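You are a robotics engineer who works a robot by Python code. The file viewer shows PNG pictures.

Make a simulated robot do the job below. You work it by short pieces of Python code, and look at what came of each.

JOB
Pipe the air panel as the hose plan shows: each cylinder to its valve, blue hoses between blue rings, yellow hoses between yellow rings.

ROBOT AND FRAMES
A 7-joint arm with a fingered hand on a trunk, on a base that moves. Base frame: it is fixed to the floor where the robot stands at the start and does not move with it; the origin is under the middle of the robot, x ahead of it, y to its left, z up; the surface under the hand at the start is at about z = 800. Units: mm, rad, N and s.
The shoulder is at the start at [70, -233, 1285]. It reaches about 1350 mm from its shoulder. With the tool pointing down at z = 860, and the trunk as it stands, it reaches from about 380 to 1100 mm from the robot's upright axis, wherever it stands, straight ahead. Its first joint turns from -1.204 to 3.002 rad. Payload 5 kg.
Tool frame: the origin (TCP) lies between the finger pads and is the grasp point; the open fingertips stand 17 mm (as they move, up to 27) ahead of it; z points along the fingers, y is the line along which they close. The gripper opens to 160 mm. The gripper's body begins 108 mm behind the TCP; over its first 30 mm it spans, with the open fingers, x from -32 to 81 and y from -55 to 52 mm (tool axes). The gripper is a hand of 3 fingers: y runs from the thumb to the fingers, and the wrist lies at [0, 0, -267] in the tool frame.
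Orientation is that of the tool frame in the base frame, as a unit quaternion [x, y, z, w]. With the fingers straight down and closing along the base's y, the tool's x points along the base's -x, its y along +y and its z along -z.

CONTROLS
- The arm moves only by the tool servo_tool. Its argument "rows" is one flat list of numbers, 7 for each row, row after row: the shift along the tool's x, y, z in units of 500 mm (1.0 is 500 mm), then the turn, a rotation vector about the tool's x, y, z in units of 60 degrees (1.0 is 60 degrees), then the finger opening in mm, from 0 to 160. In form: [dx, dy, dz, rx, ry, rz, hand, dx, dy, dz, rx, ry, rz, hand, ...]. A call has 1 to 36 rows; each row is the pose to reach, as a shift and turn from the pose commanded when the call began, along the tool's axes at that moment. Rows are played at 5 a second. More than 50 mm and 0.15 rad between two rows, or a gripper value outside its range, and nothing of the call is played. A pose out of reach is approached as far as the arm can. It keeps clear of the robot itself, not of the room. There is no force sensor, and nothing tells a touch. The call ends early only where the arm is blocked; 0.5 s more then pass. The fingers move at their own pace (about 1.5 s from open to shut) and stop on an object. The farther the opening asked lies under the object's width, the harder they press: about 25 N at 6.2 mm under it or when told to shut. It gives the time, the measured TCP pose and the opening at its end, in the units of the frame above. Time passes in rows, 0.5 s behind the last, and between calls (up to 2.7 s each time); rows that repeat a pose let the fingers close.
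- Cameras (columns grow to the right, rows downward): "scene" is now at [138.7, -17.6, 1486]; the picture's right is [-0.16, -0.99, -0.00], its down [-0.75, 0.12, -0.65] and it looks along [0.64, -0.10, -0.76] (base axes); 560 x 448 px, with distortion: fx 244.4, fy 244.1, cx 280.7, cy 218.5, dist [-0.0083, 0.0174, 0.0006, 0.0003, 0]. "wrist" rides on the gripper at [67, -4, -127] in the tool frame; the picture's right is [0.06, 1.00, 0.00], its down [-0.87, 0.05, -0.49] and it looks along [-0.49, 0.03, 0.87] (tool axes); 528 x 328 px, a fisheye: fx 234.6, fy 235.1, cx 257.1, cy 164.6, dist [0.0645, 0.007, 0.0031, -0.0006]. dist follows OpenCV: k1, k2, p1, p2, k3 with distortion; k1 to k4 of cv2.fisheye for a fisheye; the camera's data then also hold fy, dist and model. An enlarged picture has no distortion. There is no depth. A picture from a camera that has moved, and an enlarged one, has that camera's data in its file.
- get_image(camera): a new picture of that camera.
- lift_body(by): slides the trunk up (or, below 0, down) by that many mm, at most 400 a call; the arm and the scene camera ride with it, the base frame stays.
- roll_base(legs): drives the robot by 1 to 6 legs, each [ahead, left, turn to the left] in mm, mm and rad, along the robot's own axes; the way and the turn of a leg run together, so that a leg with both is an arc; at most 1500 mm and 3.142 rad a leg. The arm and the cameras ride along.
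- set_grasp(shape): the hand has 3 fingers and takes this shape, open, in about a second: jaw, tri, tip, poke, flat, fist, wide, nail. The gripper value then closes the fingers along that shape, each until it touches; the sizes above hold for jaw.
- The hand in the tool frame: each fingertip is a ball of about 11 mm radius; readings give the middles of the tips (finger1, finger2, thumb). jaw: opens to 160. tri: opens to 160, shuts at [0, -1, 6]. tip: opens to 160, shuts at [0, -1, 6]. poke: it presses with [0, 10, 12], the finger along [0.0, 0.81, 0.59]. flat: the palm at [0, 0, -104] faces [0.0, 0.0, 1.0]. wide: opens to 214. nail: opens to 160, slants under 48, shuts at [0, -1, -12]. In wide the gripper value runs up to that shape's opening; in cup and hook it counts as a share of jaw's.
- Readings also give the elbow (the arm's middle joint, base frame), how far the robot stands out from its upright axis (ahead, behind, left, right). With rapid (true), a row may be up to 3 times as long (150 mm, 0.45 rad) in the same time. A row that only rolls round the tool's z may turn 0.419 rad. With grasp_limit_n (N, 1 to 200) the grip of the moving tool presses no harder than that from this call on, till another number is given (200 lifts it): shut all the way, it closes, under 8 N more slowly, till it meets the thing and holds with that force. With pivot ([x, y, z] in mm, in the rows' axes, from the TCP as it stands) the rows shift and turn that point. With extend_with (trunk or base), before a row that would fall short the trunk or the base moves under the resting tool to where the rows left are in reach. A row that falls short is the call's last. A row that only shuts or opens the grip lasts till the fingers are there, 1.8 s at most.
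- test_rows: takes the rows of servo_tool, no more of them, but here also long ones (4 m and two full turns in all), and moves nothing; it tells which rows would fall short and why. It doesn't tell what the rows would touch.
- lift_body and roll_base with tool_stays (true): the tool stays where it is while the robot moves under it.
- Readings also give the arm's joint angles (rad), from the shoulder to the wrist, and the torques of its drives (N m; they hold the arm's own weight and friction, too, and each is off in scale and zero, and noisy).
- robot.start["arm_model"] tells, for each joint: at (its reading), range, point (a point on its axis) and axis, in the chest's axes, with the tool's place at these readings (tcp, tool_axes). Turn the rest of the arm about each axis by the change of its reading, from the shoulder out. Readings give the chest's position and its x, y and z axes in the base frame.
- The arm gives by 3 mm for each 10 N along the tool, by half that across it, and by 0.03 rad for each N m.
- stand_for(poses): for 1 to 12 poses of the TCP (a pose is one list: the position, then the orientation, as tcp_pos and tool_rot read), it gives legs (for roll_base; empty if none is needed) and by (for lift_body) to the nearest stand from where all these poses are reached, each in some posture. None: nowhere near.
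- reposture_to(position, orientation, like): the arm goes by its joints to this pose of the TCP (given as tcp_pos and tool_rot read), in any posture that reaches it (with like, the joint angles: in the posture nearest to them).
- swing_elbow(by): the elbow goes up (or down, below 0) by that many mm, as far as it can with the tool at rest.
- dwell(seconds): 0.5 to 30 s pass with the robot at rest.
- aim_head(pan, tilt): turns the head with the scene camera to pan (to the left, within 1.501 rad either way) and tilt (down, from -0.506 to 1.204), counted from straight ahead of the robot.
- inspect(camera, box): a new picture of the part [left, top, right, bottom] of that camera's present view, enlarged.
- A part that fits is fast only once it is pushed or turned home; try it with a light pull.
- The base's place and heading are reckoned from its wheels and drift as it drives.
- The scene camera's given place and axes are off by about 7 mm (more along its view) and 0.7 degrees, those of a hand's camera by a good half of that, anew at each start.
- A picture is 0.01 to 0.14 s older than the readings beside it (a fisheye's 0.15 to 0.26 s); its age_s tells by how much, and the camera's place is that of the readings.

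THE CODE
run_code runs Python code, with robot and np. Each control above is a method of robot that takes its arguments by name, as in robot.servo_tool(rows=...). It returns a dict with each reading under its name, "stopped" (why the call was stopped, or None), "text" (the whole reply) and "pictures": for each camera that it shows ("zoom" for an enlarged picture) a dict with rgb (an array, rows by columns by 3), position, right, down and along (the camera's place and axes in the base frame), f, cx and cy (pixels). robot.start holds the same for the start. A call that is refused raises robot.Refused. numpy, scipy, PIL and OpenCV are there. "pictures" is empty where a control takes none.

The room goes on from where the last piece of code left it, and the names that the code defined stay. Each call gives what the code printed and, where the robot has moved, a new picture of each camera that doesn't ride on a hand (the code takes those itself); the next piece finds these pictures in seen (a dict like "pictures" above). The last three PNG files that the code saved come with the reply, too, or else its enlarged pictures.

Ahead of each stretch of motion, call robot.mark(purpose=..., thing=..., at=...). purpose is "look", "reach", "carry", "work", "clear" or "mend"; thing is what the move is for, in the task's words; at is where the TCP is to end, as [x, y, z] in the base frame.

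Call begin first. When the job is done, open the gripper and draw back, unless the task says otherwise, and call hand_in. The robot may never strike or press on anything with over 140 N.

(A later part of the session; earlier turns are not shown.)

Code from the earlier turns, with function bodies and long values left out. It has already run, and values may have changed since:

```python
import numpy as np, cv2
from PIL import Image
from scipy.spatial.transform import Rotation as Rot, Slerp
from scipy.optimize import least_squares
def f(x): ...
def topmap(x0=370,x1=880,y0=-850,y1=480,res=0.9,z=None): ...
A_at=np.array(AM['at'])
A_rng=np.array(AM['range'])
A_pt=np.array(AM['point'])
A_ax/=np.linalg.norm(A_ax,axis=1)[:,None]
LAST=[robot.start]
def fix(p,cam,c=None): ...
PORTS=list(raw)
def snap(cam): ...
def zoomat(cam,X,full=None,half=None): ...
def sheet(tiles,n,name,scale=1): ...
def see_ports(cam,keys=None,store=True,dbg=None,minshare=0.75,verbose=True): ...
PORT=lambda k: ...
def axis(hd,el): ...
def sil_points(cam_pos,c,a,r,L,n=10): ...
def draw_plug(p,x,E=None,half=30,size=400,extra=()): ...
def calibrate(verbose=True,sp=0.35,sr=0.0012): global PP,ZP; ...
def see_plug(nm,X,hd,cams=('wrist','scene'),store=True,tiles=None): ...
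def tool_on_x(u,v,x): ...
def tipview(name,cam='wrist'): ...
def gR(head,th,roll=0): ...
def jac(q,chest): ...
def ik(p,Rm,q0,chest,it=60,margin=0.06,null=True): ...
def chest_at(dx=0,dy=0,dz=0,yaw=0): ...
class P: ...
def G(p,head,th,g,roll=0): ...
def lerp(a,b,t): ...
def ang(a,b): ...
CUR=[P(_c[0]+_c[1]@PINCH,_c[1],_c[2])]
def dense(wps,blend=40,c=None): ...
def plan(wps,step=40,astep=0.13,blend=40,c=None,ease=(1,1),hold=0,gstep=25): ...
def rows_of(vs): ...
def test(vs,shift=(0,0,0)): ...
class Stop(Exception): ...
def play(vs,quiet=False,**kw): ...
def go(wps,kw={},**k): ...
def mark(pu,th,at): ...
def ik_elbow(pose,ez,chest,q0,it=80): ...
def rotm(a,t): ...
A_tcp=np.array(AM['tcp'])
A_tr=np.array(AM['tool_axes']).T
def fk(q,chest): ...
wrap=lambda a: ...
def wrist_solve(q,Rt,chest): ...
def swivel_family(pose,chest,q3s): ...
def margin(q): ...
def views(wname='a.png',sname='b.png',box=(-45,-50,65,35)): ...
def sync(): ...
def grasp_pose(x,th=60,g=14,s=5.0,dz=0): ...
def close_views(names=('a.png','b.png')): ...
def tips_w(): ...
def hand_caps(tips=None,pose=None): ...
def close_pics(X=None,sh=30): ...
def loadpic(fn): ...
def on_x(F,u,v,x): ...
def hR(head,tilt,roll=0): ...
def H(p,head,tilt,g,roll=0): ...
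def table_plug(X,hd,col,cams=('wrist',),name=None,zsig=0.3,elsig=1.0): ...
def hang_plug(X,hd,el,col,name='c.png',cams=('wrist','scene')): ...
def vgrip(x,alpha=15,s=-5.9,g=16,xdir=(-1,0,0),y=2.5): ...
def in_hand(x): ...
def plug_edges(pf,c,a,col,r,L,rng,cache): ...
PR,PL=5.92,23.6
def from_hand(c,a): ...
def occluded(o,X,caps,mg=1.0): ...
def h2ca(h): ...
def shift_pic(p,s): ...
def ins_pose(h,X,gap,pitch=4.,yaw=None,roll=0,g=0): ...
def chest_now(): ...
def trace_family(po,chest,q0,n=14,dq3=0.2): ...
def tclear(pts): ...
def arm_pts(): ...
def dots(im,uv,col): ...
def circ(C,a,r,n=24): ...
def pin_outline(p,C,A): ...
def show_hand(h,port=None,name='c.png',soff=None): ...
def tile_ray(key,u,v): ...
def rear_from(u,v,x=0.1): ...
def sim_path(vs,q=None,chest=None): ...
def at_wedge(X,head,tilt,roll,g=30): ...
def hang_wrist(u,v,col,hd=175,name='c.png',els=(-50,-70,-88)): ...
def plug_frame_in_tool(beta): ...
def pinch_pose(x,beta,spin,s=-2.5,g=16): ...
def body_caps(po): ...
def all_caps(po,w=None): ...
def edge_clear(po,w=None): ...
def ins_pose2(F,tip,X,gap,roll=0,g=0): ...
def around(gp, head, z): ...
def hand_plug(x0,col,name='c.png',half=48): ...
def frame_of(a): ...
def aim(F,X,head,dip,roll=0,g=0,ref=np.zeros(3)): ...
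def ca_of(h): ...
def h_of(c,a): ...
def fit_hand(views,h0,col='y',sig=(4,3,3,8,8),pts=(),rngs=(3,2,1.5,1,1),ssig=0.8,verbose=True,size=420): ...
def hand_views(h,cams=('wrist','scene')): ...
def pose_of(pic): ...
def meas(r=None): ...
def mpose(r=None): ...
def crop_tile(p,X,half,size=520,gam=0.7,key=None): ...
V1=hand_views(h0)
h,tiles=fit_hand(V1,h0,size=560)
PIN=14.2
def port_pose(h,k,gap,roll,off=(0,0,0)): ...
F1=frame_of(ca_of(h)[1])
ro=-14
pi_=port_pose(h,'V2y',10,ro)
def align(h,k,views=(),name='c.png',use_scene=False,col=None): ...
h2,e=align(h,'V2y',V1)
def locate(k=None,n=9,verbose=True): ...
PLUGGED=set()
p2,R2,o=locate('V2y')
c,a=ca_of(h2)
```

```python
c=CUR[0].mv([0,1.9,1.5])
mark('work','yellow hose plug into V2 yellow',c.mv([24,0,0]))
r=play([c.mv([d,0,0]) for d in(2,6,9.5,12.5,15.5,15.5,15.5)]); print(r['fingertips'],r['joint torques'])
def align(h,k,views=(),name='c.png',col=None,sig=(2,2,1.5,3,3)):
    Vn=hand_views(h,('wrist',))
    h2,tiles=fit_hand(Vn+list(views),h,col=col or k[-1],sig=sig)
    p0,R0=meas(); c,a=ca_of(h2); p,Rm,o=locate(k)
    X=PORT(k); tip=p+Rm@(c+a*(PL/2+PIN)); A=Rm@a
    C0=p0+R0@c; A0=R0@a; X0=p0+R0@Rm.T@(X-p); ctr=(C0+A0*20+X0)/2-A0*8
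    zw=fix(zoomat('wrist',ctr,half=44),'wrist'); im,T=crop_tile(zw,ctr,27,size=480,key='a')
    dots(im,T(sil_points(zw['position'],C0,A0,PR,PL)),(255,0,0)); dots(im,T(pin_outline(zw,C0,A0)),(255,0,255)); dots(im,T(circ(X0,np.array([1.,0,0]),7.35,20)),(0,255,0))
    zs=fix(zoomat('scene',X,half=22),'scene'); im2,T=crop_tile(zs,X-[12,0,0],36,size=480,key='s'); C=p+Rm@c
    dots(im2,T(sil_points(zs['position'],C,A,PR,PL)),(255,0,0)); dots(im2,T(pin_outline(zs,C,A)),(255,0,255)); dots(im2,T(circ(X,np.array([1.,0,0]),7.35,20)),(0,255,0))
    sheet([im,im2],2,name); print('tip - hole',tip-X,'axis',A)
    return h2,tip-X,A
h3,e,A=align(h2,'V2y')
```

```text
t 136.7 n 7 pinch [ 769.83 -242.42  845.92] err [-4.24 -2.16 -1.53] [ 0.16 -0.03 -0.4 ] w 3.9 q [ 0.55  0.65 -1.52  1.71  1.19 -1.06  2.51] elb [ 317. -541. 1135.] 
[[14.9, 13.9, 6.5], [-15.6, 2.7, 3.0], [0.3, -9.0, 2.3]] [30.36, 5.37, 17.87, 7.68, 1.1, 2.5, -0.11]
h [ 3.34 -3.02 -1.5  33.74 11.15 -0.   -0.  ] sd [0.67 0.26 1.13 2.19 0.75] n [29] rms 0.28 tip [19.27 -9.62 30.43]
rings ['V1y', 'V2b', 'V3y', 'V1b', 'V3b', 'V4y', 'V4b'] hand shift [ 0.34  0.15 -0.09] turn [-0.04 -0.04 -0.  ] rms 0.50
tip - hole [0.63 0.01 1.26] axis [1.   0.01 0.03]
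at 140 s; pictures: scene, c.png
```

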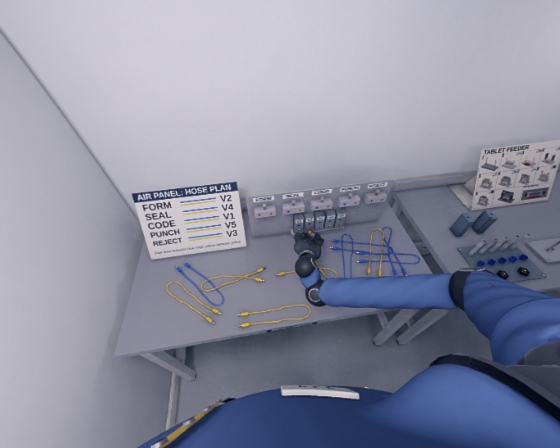

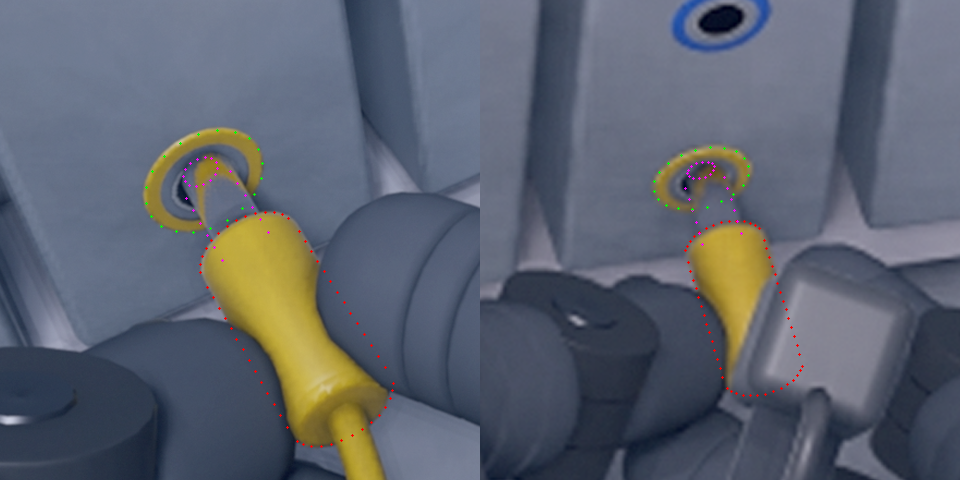

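```python
c=CUR[0]
r=play([c.mv([d,0,0]) for d in(-3,-7,-9,-9,-9)]); print(r['fingertips'],r['joint torques'])
h3,e,A=align(h2,'V2y')
p0,R0=meas(); c_,a_=ca_of(h3); C0=p0+R0@c_; A0=R0@a_
zw=fix(zoomat('wrist',C0+A0*24,half=36),'wrist'); im,T=crop_tile(zw,C0+A0*22,15,size=750,key='a',gam=0.8); im0=im.copy()
dots(im,T(sil_points(zw['position'],C0,A0,PR,PL)),(255,0,0)); dots(im,T(pin_outline(zw,C0,A0)),(255,0,255)); Image.fromarray(im).save('a.png')
```

```text
t 143.6 n 5 pinch [ 764.03 -241.09  846.85] err [-1.04 -0.83 -0.61] [ 0.06 -0.17 -0.36] w 4.0 q [ 0.54  0.65 -1.52  1.72  1.21 -1.06  2.49] elb [ 317. -542. 1134.] 
[[14.9, 13.9, 6.5], [-15.6, 2.7, 3.0], [0.3, -9.0, 2.3]] [24.86, 5.99, 14.37, 8.5, 0.95, 1.43, -0.22]
h [ 4.14 -2.9  -1.73 31.84 10.63 -0.    0.  ] sd [0.68 0.26 1.06 1.86 0.88] n [29] rms 0.24 tip [18.83 -9.24 31.74]
rings ['V2y', 'V1y', 'V2b', 'V3y', 'V1b', 'V3b', 'V4y', 'V4b'] hand shift [ 0.45 -0.2  -0.71] turn [ 0.08  0.05 -0.02] rms 0.46
tip - hole [-4.39  0.23  0.62] axis [ 1.   -0.01  0.  ]
at 146 s; pictures: scene, c.png, a.png
```

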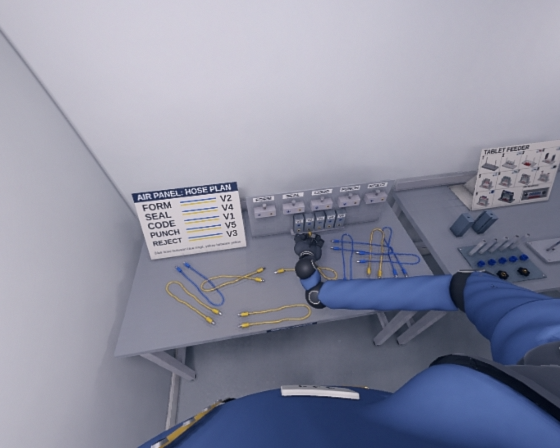

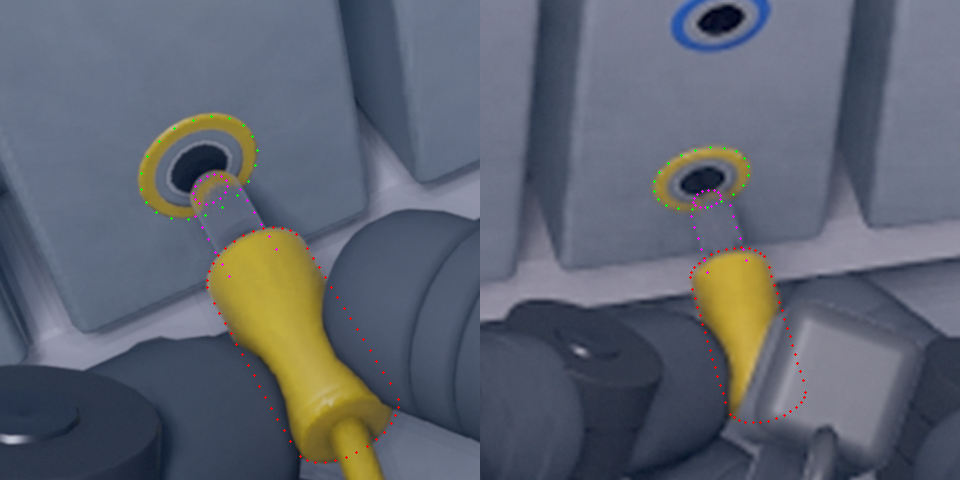

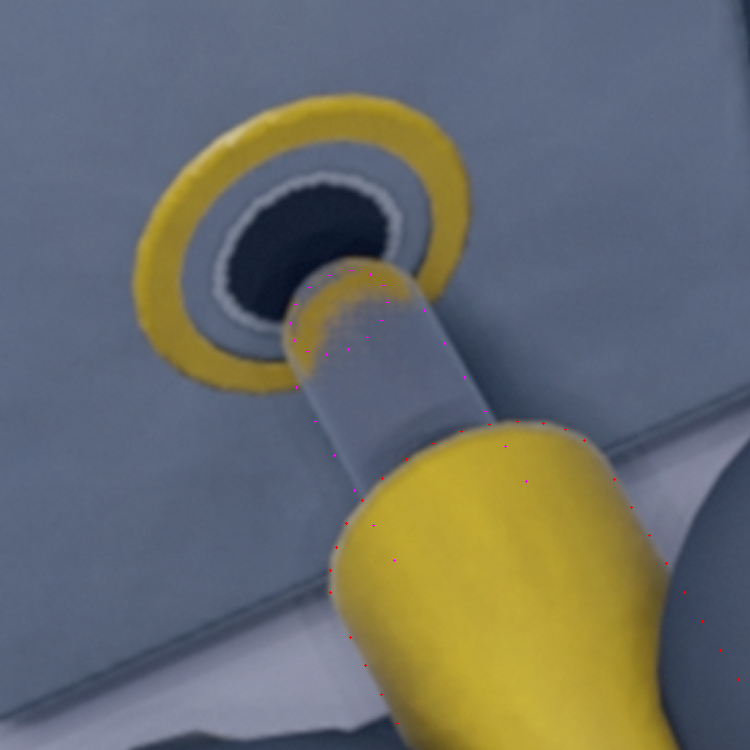

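```python
c=CUR[0]
r=play([c.mv([1.5,0,-0.9]),c.mv([3,0.3,-0.9]),c.mv([3,0.3,-0.9]),c.mv([3,0.3,-0.9])])
h3,e,A=align(h3,'V2y')
```

```text
t 146.4 n 4 pinch [ 767.32 -241.41  846.47] err [-0.75 -1.45 -0.09] [ 0.16 -0.06 -0.32] w 4.0 q [ 0.54  0.65 -1.52  1.71  1.2  -1.05  2.5 ] elb [ 317. -542. 1134.] 
h [ 4.14 -2.9  -1.75 31.87 10.57 -0.   -0.  ] sd [0.68 0.26 1.06 1.86 0.89] n [29] rms 0.23 tip [18.83 -9.22 31.75]
rings ['V1y', 'V2b', 'V3y', 'V1b', 'V3b', 'V4y', 'V4b'] hand shift [ 0.03 -0.25 -0.9 ] turn [-0.03  0.01 -0.04] rms 0.51
tip - hole [-1.41 -0.    0.  ] axis [ 1.   -0.01  0.  ]
at 146 s; pictures: scene, c.png
```

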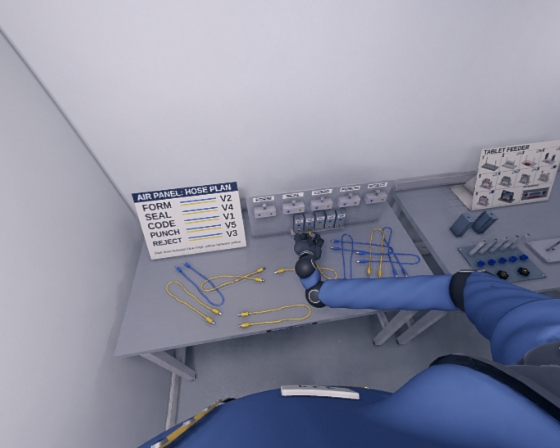

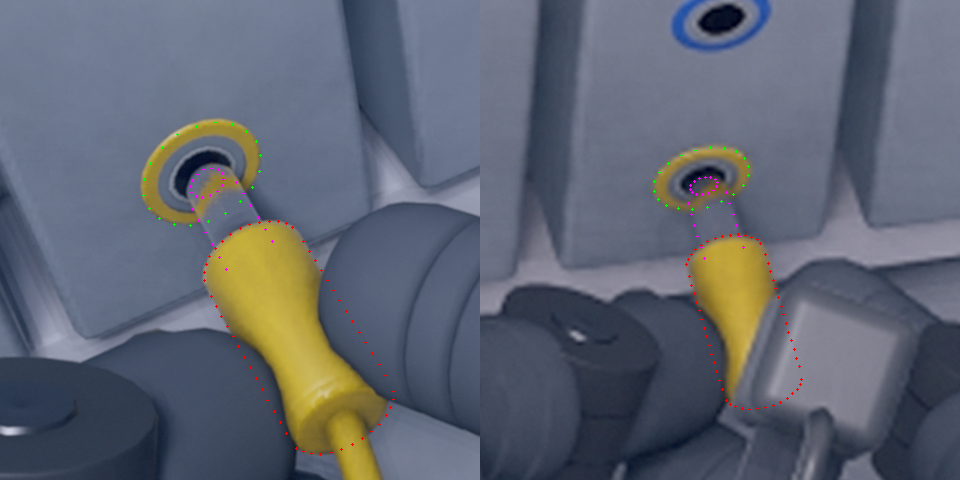

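```python
c=CUR[0].mv([0,0.25,-0.4])
r=play([c.mv([d,0,0]) for d in(1,2.5,4,6,7.5,7.5,7.5)]); print(r['joint torques'])
h4,e,A=align(h3,'V2y')
```

```text
t 147.9 n 7 pinch [ 774.37 -241.18  846.  ] err [-1.2  -1.47 -0.15] [ 0.09 -0.   -0.42] w 4.0 q [ 0.55  0.64 -1.51  1.7   1.18 -1.06  2.51] elb [ 316. -538. 1137.] 
[27.8, 6.2, 15.67, 9.26, 1.0, 1.95, -0.14]
h [ 3.81 -3.08 -1.93 32.08 10.88 -0.   -0.  ] sd [0.7  0.27 1.09 1.9  0.75] n [22] rms 0.30 tip [18.64 -9.06 31.48]
rings ['V1y', 'V2b', 'V3y', 'V1b', 'V3b', 'V4y', 'V4b'] hand shift [-0.41 -0.1  -0.78] turn [ 0.06 -0.07 -0.04] rms 0.58
tip - hole [ 4.83  0.32 -0.42] axis [ 1.   -0.    0.01]
at 150 s; pictures: scene, c.png
```

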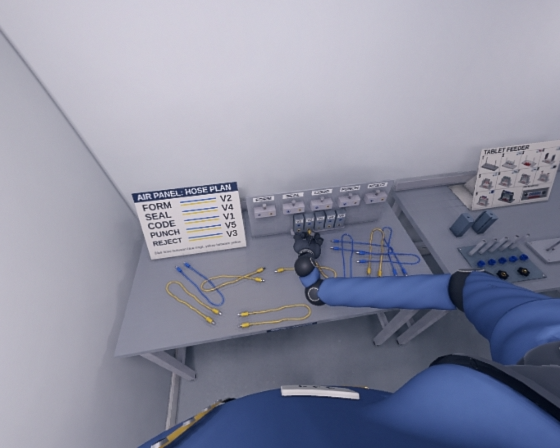

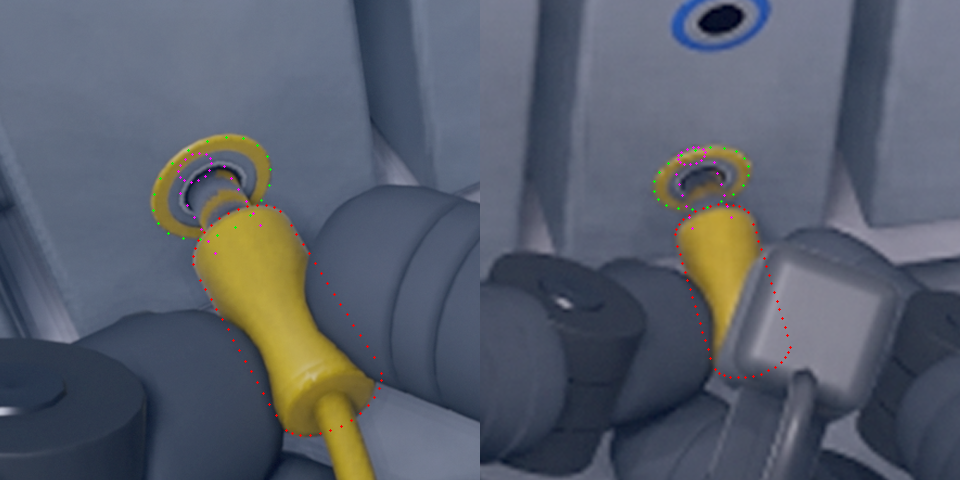

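```python
c=CUR[0]
r=play([c.mv([d,0,0]) for d in(2.5,5.5,8.5,11,12.5,12.5,12.5)]); print(r['joint torques'],r['fingertips'])
h4,e,A=align(h4,'V2y')
```

```text
t 151.7 n 7 pinch [ 783.84 -240.49  846.45] err [-4.23 -0.79  0.29] [ 0.22 -0.13 -0.4 ] w 4.5 q [ 0.56  0.64 -1.51  1.68  1.14 -1.06  2.54] elb [ 323. -539. 1138.] 
[30.61, 6.09, 16.9, 6.53, 0.46, 2.21, -0.21] [[14.3, 14.7, 6.5], [-15.6, 2.7, 3.0], [-0.2, -7.8, 1.7]]
h [-1.49 -4.47 -2.14 32.02  9.65 -0.   -0.  ] sd [0.68 0.26 1.03 2.1  0.7 ] n [26] rms 0.81 tip [17.01 -5.91 27.2 ]
rings ['V2b', 'V1b', 'V3y', 'V3b', 'V4y', 'V4b'] hand shift [-0.49 -0.32 -0.95] turn [-0.05  0.01 -0.04] rms 0.56
tip - hole [ 8.83 -0.16 -0.17] axis [ 1.   -0.02  0.01]
at 155 s; pictures: scene, c.png
```

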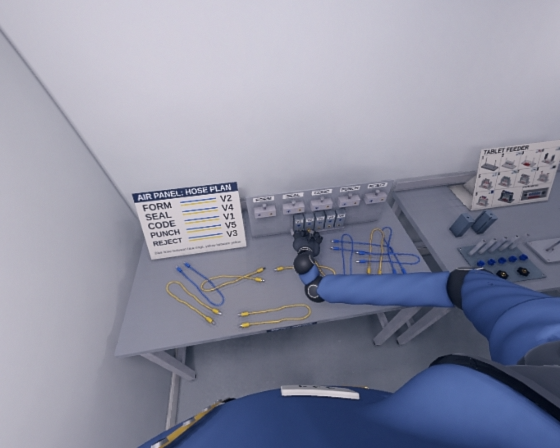

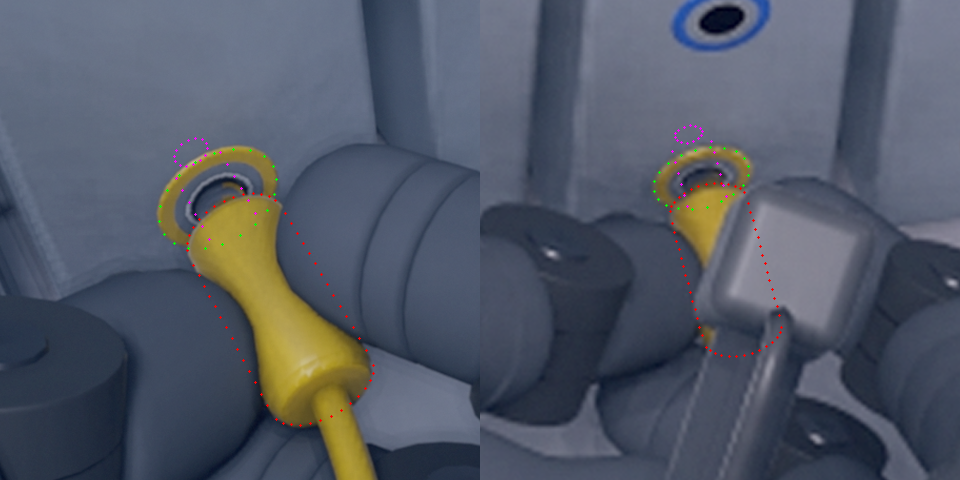

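```python
c=CUR[0]
r=play([c.mv([-3.5,0,0],g=0),c.mv([-3.5,0,0],g=14),c.mv([-7,0,0],g=14),c.mv([-11.5,0,0],g=14),c.mv([-11.5,0,0],g=14),c.mv([-11.5,0,0],g=14)]); print(r['joint torques'],r['fingertips'])
h5,e,A=align(h4+[7,1.5,0,0,0],'V2y',sig=(4,3,2,4,4))
```

```text
t 157.2 n 6 pinch [ 775.26 -240.5   846.12] err [-1.31 -0.79 -0.03] [ 0.1  -0.09 -0.37] w 13.9 q [ 0.55  0.64 -1.51  1.7   1.17 -1.05  2.52] elb [ 317. -537. 1133.] 
[26.16, 5.29, 14.85, 9.11, 0.99, 1.39, -0.11] [[15.3, 18.6, 7.2], [-15.1, 17.1, 5.9], [0.1, -19.5, 5.0]]
h [ 5.65 -2.67 -1.86 31.01  9.56  0.    0.  ] sd [0.69 0.23 1.08 1.81 0.49] n [49] rms 0.44 tip [19.23 -9.18 33.38]
rings ['V2b', 'V1b', 'V3y', 'V3b', 'V4y', 'V4b'] hand shift [ 1.19 -0.75 -0.82] turn [ 0.04 -0.01 -0.03] rms 0.55
tip - hole [ 9.17 -0.27 -0.68] axis [ 1.   -0.03 -0.01]
at 157 s; pictures: scene, c.png
```

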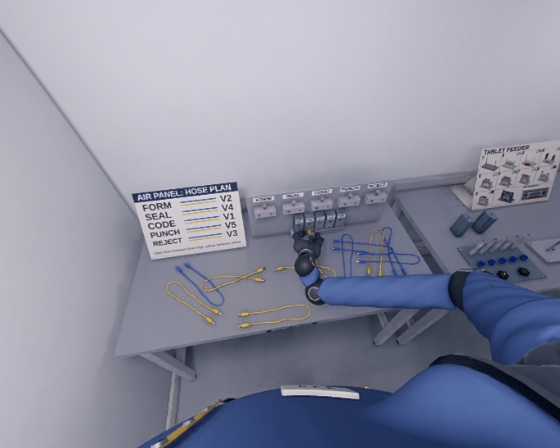

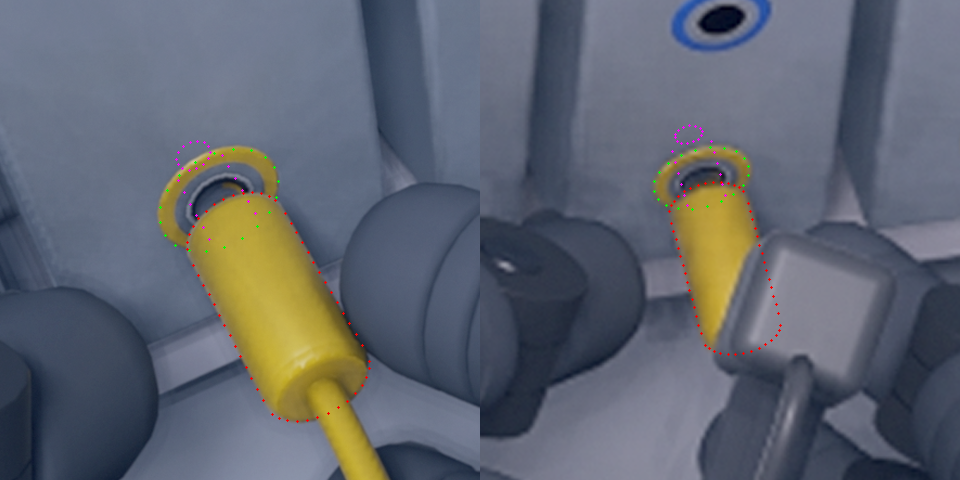

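```python
c=CUR[0].mv([-1,0.5,0])
r=play([c.mv(g=9),c.mv(g=0),c.mv(g=0),c.mv(g=0)],grasp_limit_n=40); print(r['joint torques'],r['fingertips'])
r=play([c.mv([d,0,0],g=0) for d in(3,6,9,11.5,11.5,11.5)]); print(r['joint torques'],r['fingertips'])
h6,e,A=align(h5+[-1.5,-1,0,0,0],'V2y',sig=(4,3,2,4,4))
```

```text
t 158.5 n 4 pinch [ 776.02 -239.22  846.51] err [ 0.44 -0.01  0.35] [ 0.05 -0.07 -0.38] w 6.2 q [ 0.55  0.64 -1.51  1.7   1.17 -1.06  2.52] elb [ 317. -539. 1132.] 
[23.57, 3.82, 14.07, 9.48, 0.61, 1.17, -0.32] [[14.9, 16.2, 5.7], [-15.0, 2.0, 1.1], [-0.1, -7.8, 1.6]]
t 159.8 n 6 pinch [ 780.21 -239.83  846.43] err [-6.86 -0.62  0.27] [ 0.04  0.06 -0.52] w 5.7 q [ 0.56  0.64 -1.51  1.69  1.16 -1.06  2.53] elb [ 323. -538. 1134.] 
[35.53, 4.78, 19.83, 6.02, 0.56, 3.19, -0.24] [[14.7, 16.3, 6.7], [-14.7, 3.9, 2.5], [0.2, -6.4, 0.8]]
h [ 2.36 -4.45 -1.62 30.99  9.43 -0.   -0.  ] sd [0.91 0.3  1.38 2.43 0.96] n [26] rms 0.35 tip [18.84 -6.85 30.45]
rings ['V1y', 'V2b', 'V1b', 'V3y', 'V3b', 'V4y', 'V4b'] hand shift [-0.27 -0.37 -1.15] turn [ 0.03 -0.03 -0.04] rms 0.59
tip - hole [ 9.07 -0.39 -0.22] axis [ 1.   -0.03 -0.01]
at 160 s; pictures: scene, c.png
```

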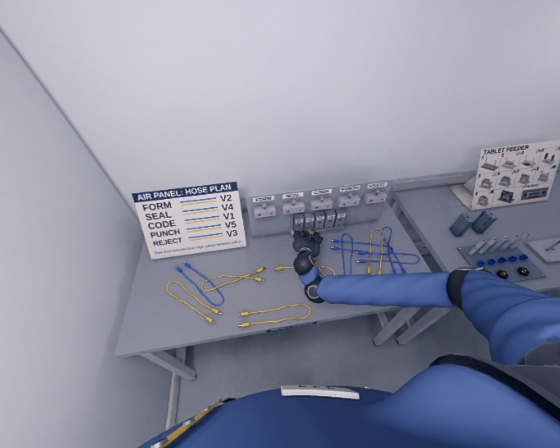

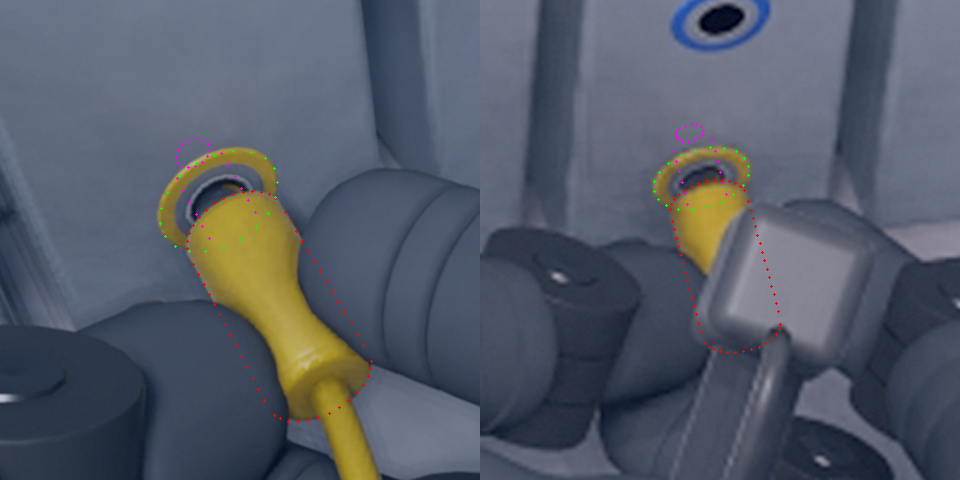

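```python
c0=CUR[0].mv([-11.5,0,0])
r=play([c0.mv([d,0,0]) for d in(7,3,0,-1.5,-1.5,-1.5)]); print(r['joint torques'],r['fingertips'])
h7,e,A=align(h6+[1.5,0,0,0,0],'V2y',sig=(4,3,2,4,4))
```

```text
t 161.1 n 6 pinch [ 776.91 -239.92  846.54] err [ 2.84 -0.72  0.38] [ 0.2  -0.19 -0.18] w 4.6 q [ 0.55  0.64 -1.51  1.7   1.17 -1.05  2.52] elb [ 317. -542. 1131.] 
[18.75, 6.04, 11.25, 9.81, 0.64, 0.2, -0.05] [[14.8, 15.3, 7.3], [-14.6, 3.2, 1.9], [-0.1, -6.7, 1.4]]
h [ 4.09 -3.4  -1.4  30.88  9.64  0.   -0.  ] sd [0.9  0.33 1.37 2.37 1.37] n [24] rms 0.49 tip [19.17 -8.35 31.83]
rings ['V1y', 'V2b', 'V1b', 'V3y', 'V3b', 'V4y', 'V4b'] hand shift [ 0.11 -1.11 -0.85] turn [-0.06  0.03 -0.07] rms 0.51
tip - hole [ 7.89 -0.2   0.23] axis [ 1.   -0.02 -0.01]
at 162 s; pictures: scene, c.png
```

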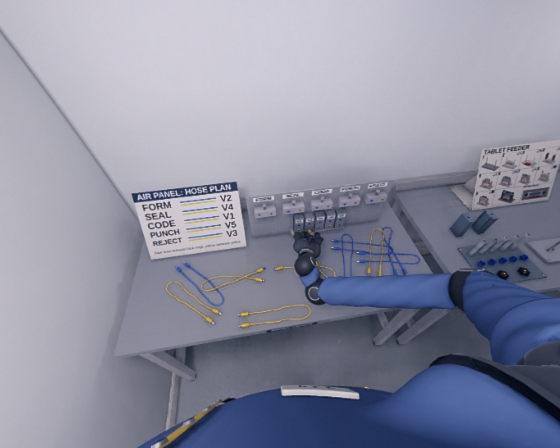

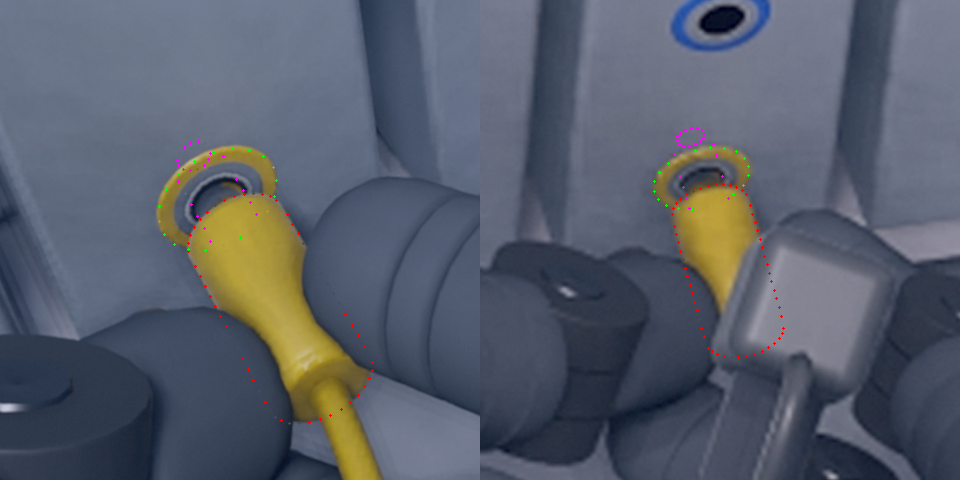

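```python
c=c0.mv([1.5,0,0])
r=play([c,c.mv(g=14),c.mv([-6,0,0],g=14),c.mv([-15,1,-0.5],g=14),c.mv([-16,1,-0.5],g=9),c.mv([-16,1,-0.5],g=0),c.mv([-16,1,-0.5],g=0),c.mv([-16,1,-0.5],g=0)],grasp_limit_n=40); print(r['joint torques'],r['fingertips'])
hb,e,A=align(h7+[15,2,0,0,0],'V2y',sig=(4,3,2,4,4),name='b.png')
c=CUR[0]
r=play([c.mv([d,0,0]) for d in(3,6,9,12,14,14,14)]); print(r['joint torques'],r['fingertips'])
hc,e,A=align(hb+[-4,-1,0,0,0],'V2y',sig=(4,3,2,4,4))
```

```text
t 164.9 n 8 pinch [ 760.38 -239.86  845.82] err [-0.69 -1.66  0.16] [ 0.19 -0.1  -0.41] w 0.0 q [ 0.54  0.64 -1.53  1.72  1.23 -1.06  2.48] elb [ 313. -544. 1131.] 
[24.73, 4.64, 14.73, 10.1, 0.5, 1.67, -0.19] [[14.0, 10.0, 6.9], [-14.8, 3.9, 7.0], [0.2, -6.6, 5.4]]
h [19.9  -0.87 -1.02 32.7   8.22  0.    0.  ] sd [1.34 0.33 1.49 3.4  0.72] n [32] rms 0.40 tip [ 26.71 -14.79  44.55]
rings ['V1y', 'V2b', 'V1b', 'V3y', 'V3b', 'V4y', 'V4b'] hand shift [ 0.59 -0.17 -1.08] turn [-0.04  0.   -0.01] rms 0.49
tip - hole [ 7.95 -0.02  1.1 ] axis [ 1.   -0.04  0.03]
t 169.6 n 7 pinch [ 769.95 -239.09  844.78] err [-5.12 -0.88 -0.88] [ 0.08 -0.13 -0.68] w 0.0 q [ 0.55  0.64 -1.53  1.7   1.2  -1.07  2.5 ] elb [ 320. -538. 1133.] 
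[33.28, 2.27, 18.56, 5.7, 0.02, 3.14, -0.25] [[14.8, 11.7, 7.4], [-14.8, 3.9, 7.0], [0.1, -4.9, 4.3]]
h [16.9  -1.68 -1.97 43.59  7.49 -0.   -0.  ] sd [1.34 0.39 1.87 5.12 1.3 ] n [31] rms 0.87 tip [ 30.93 -15.87  37.87]
rings ['V1y', 'V2b', 'V1b', 'V3y', 'V3b', 'V4y', 'V4b'] hand shift [-1.09 -1.05 -0.41] turn [-0.02  0.03 -0.06] rms 0.51
tip - hole [12.33  0.69  7.69] axis [ 0.98 -0.01  0.21]
at 172 s; pictures: scene, b.png, c.png
```

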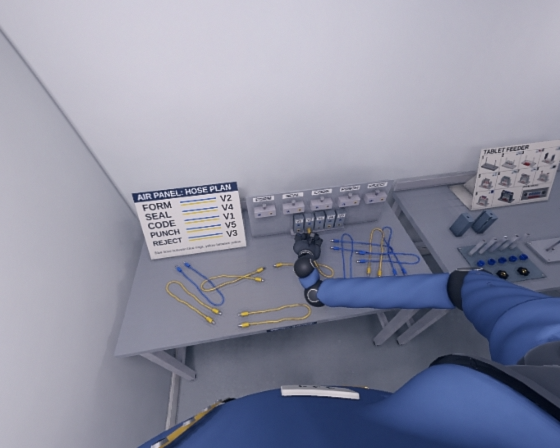

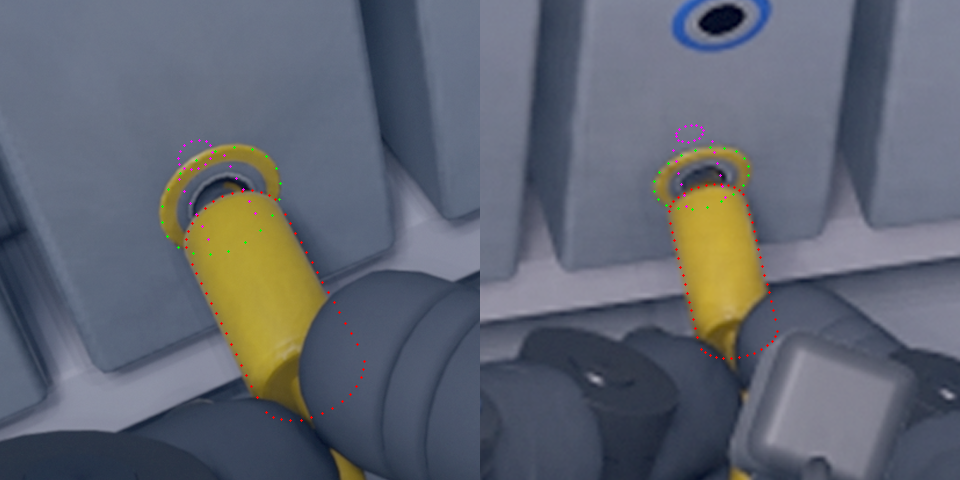

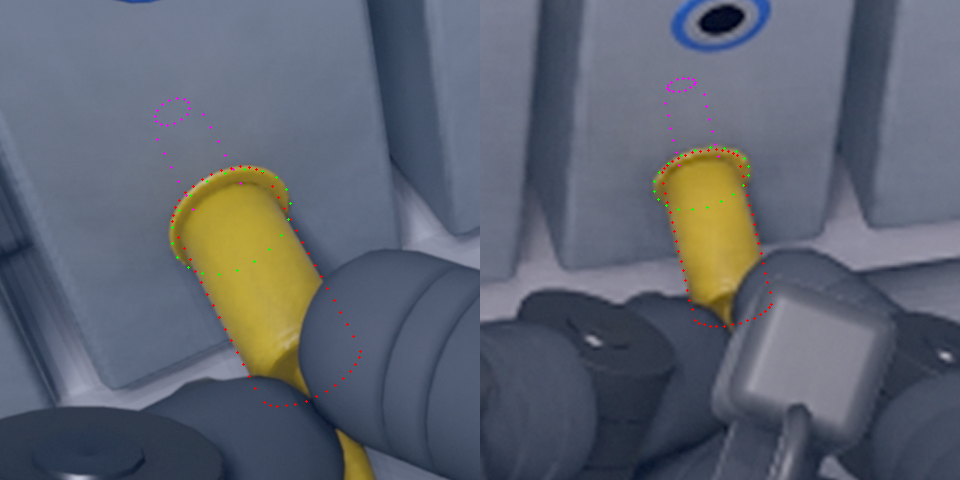

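```python
import inspect as _ins
PLUGGED.add('V2y')
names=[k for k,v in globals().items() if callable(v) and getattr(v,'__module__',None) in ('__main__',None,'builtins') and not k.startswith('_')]
print(names)
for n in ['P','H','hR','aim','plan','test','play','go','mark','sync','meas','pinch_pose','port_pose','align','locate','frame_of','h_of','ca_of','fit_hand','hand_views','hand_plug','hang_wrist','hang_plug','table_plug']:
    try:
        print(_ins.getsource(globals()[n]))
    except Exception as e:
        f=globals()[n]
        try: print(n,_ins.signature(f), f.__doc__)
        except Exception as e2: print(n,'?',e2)
```

```text
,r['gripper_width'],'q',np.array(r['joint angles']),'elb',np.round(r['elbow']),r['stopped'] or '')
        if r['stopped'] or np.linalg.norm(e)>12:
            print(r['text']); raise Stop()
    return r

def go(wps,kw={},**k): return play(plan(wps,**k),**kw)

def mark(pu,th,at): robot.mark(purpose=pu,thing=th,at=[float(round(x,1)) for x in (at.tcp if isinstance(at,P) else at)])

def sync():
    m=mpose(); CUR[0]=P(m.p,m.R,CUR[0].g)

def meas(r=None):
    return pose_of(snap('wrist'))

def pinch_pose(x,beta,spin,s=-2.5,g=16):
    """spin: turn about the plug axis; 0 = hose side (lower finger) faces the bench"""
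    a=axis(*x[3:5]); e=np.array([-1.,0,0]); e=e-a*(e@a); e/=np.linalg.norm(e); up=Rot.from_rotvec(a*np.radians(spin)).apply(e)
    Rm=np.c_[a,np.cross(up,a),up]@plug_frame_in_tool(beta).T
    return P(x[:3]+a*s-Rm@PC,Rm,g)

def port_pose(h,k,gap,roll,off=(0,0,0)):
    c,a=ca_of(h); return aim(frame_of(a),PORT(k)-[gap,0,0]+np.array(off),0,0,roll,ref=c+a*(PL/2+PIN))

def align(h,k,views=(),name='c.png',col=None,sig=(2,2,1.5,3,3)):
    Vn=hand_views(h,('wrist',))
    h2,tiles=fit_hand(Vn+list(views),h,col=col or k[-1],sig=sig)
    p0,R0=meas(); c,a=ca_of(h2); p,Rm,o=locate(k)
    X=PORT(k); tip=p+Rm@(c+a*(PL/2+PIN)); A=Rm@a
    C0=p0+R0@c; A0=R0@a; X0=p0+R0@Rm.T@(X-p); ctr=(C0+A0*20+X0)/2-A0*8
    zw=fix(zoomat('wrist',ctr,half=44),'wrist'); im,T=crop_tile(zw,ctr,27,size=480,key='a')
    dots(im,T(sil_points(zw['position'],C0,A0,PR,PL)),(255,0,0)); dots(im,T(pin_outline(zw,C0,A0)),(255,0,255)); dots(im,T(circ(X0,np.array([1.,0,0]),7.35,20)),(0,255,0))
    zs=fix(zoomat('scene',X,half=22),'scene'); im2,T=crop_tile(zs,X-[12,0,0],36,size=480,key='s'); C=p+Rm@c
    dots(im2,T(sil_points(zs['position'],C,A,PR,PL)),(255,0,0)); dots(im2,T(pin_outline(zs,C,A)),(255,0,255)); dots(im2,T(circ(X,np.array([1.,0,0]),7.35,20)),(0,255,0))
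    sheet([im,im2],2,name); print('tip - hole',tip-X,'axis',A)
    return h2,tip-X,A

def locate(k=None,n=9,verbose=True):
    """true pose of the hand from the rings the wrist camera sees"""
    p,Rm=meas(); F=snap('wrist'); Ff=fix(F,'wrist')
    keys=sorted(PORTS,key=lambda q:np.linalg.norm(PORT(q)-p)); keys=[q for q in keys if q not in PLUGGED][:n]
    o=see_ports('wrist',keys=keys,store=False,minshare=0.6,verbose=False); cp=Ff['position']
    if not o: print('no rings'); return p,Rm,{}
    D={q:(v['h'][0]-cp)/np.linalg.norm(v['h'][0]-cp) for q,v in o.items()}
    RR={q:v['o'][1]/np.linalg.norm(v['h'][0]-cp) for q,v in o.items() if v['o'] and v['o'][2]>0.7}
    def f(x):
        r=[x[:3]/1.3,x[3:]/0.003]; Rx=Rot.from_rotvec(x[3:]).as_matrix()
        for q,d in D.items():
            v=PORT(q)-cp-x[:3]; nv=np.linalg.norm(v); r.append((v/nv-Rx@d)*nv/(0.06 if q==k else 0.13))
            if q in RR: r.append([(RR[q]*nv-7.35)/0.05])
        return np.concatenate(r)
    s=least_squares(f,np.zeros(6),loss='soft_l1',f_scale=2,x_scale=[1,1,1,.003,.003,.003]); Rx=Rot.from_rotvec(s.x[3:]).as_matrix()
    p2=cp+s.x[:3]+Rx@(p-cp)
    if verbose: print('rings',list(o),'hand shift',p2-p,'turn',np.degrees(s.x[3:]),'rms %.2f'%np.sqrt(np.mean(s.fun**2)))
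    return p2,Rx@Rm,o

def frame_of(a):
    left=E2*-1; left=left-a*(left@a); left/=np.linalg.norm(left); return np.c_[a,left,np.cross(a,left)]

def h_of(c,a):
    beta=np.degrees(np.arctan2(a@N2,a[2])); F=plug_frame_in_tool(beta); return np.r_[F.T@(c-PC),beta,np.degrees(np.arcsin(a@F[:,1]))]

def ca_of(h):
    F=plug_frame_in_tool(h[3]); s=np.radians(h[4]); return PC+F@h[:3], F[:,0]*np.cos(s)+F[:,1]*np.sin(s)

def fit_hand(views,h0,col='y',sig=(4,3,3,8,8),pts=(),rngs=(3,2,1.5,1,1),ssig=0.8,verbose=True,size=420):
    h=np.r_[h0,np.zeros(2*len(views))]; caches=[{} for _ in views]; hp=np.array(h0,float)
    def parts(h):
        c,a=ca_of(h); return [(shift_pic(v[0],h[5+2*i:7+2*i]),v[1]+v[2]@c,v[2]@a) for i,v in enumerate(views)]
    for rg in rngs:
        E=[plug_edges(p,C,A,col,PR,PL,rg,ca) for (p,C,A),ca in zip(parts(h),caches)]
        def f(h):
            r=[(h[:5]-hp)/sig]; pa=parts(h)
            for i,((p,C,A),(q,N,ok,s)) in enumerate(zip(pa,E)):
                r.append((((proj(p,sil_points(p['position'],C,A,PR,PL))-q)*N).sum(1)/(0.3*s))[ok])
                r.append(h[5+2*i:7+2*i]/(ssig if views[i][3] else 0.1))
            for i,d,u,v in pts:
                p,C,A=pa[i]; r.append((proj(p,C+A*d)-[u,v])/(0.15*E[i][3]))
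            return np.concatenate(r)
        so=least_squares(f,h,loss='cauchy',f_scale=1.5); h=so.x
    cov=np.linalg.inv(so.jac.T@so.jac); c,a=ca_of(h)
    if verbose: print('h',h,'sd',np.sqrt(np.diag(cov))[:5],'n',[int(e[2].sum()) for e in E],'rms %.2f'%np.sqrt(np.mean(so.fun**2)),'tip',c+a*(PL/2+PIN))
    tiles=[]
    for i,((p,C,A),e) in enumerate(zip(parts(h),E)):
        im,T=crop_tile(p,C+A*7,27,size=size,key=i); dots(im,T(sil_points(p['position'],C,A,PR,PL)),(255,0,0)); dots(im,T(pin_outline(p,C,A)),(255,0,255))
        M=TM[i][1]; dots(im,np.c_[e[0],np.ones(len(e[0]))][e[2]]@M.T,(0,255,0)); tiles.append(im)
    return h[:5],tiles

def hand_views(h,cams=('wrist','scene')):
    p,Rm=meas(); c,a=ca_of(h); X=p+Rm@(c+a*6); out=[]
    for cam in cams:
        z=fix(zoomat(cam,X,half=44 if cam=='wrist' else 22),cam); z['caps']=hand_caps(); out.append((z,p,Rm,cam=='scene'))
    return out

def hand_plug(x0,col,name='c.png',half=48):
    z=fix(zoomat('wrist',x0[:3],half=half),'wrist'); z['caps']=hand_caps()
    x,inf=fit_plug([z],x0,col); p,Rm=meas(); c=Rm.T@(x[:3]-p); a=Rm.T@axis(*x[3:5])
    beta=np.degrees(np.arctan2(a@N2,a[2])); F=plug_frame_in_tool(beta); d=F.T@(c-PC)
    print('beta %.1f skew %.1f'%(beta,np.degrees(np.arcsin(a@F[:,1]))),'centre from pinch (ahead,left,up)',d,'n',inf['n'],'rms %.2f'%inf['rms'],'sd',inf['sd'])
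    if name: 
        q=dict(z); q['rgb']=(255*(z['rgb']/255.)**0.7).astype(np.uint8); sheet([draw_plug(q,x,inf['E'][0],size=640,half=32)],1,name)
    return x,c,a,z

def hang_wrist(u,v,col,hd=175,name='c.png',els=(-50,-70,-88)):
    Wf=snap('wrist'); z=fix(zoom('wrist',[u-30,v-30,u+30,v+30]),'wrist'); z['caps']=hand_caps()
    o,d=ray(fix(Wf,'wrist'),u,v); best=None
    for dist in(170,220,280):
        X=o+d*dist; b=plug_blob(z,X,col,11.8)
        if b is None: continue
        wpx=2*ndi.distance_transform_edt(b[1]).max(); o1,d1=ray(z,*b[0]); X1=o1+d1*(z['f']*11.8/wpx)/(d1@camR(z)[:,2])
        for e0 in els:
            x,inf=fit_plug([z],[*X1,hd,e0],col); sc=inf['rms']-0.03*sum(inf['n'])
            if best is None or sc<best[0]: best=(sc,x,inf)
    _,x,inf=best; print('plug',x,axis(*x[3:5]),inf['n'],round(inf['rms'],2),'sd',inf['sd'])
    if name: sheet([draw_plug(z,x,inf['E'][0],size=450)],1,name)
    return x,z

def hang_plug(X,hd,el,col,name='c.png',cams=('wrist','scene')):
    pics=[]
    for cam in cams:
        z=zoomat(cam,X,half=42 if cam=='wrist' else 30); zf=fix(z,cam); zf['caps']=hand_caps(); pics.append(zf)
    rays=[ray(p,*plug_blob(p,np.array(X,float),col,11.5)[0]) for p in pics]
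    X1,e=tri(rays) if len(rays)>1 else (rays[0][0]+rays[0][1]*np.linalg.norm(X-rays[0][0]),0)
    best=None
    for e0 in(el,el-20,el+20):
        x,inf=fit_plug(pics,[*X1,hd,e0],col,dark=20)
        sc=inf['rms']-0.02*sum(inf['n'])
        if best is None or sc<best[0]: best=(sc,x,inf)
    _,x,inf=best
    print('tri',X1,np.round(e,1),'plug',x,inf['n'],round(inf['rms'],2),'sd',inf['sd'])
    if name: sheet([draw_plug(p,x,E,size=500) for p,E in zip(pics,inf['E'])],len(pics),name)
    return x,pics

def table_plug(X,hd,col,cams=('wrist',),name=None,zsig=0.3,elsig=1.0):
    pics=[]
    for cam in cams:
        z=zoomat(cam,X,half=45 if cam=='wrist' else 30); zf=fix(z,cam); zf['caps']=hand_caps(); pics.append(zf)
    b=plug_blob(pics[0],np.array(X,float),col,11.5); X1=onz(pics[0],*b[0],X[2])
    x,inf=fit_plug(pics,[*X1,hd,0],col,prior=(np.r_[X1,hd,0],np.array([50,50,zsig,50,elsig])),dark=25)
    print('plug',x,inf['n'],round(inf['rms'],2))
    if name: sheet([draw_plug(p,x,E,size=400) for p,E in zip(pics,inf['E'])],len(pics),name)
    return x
at 172 s; pictures: none, as the robot has not moved
```

```python
from PIL import Image
s=snap('scene'); Image.fromarray(s['rgb']).resize((1120,896),Image.LANCZOS).save('a.png')
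w=snap('wrist'); Image.fromarray(w['rgb']).resize((1056,656),Image.LANCZOS).save('b.png')
```

```text
at 172 s; pictures: a.png, b.png
```

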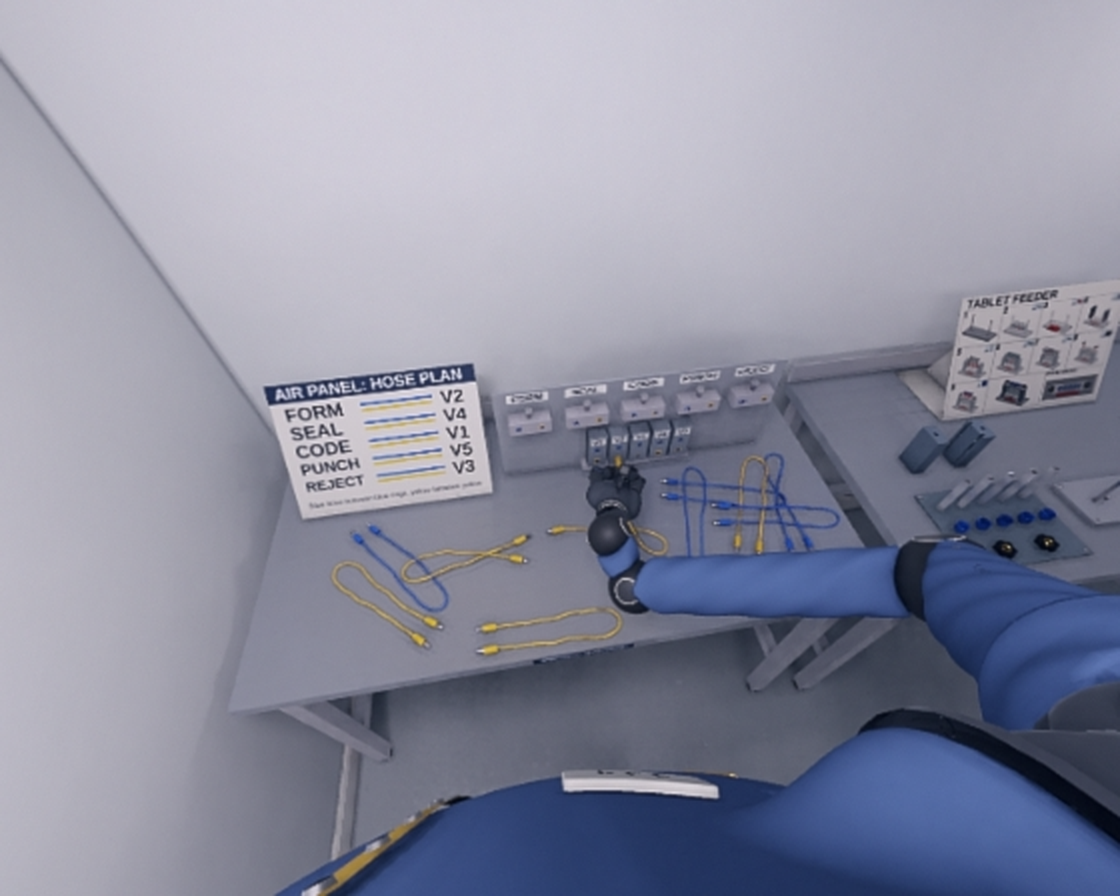

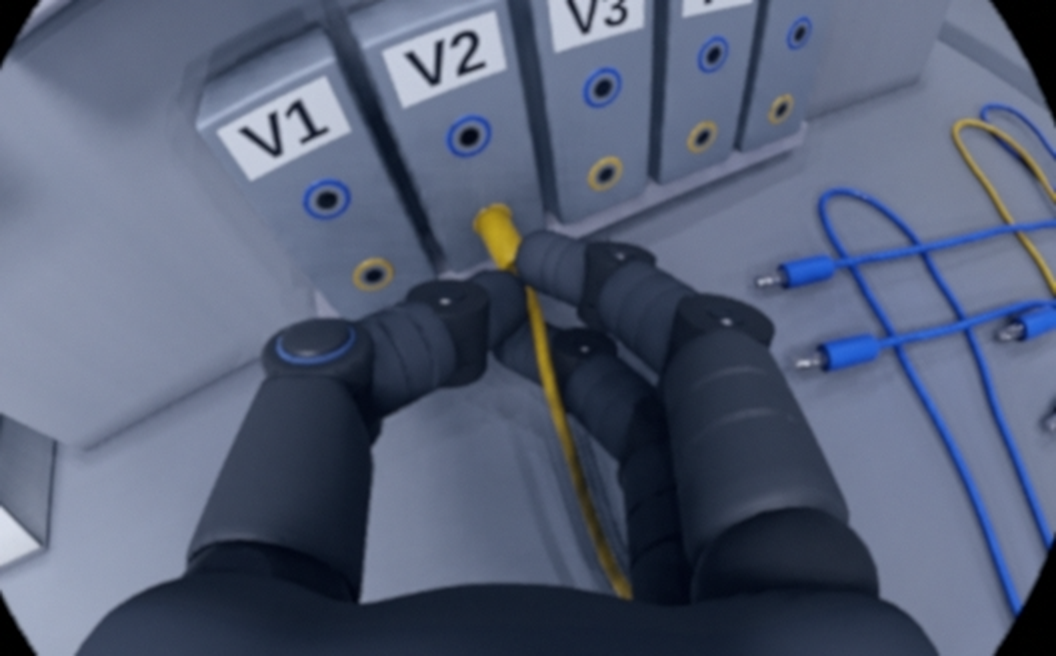

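```python
np.set_printoptions(precision=2,suppress=True,linewidth=160)
print(LAST[0]['text'])
print(A_rng.T); print(A_at); print(A_pt); print(A_ax); print(A_tcp,A_tr)
print(CUR[0].p,CUR[0].R,CUR[0].g)
Image.fromarray(topmap(x0=330,z=801.5)).save('a.png')
```

```text
t: 169.6
tcp_pos: [766.3, -240.4, 844.4]
tool_rot: [0.823, -0.245, 0.513, 0.023]
gripper_width: 0.0
shape: jaw
fingertips: [[14.8, 11.7, 7.4], [-14.8, 3.9, 7.0], [0.1, -4.9, 4.3]]
joint angles: [0.553, 0.639, -1.532, 1.698, 1.204, -1.066, 2.505]
joint torques: [33.28, 2.27, 18.56, 5.7, 0.02, 3.14, -0.25]
elbow: [319.5, -537.5, 1132.9]
joints allow a turn about the tool's z of: [1.222, -6.283]
trunk travel left (down, up): [-925.0, 15.0]
robot x, y, heading: [-2.1, -0.1, 0.003]
stands out: [793.0, 280.0, 280.0, 626.0]
chest position: [1.9, -5.3, 1533.8]
chest axes: [[1.0, 0.0, -0.0018], [0.0001, 1.0, 0.0039], [0.0018, -0.0039, 1.0]]
head pan, tilt: [-0.155, 0.857]
[[-1.15 -0.4  -2.57  0.03 -1.47 -2.01 -3.  ]
 [ 2.97  2.57  2.57  2.51  1.47  2.01  3.  ]]
[ 2.18  0.51 -1.82  1.9  -1.46  0.52  1.35]
[[  64.4 -141.2    1.3]
 [  64.4 -229.2    1.6]
 [ 184.5 -311.    86.8]
 [ 484.6 -469.9  288.4]
 [ 629.7  -70.2  265.7]
 [ 675.8  -80.6  184.2]
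 [ 676.2  -80.9  129.2]]
[[ 0.   -1.    0.  ]
 [ 0.58 -0.   -0.82]
 [ 0.71 -0.49  0.51]
 [-0.46  0.22  0.86]
 [ 0.85 -0.18  0.5 ]
 [ 0.21  0.98 -0.  ]
 [ 0.01 -0.01 -1.  ]]
[677.9 -82.  -82.6] [[-1.    0.    0.01]
 [ 0.    1.   -0.01]
 [-0.01 -0.01 -1.  ]]
[ 775.07 -238.21  845.66] [[ 0.36 -0.42  0.84]
 [-0.37 -0.88 -0.28]
 [ 0.86 -0.21 -0.47]] 0.0
at 172 s; pictures: a.png
```

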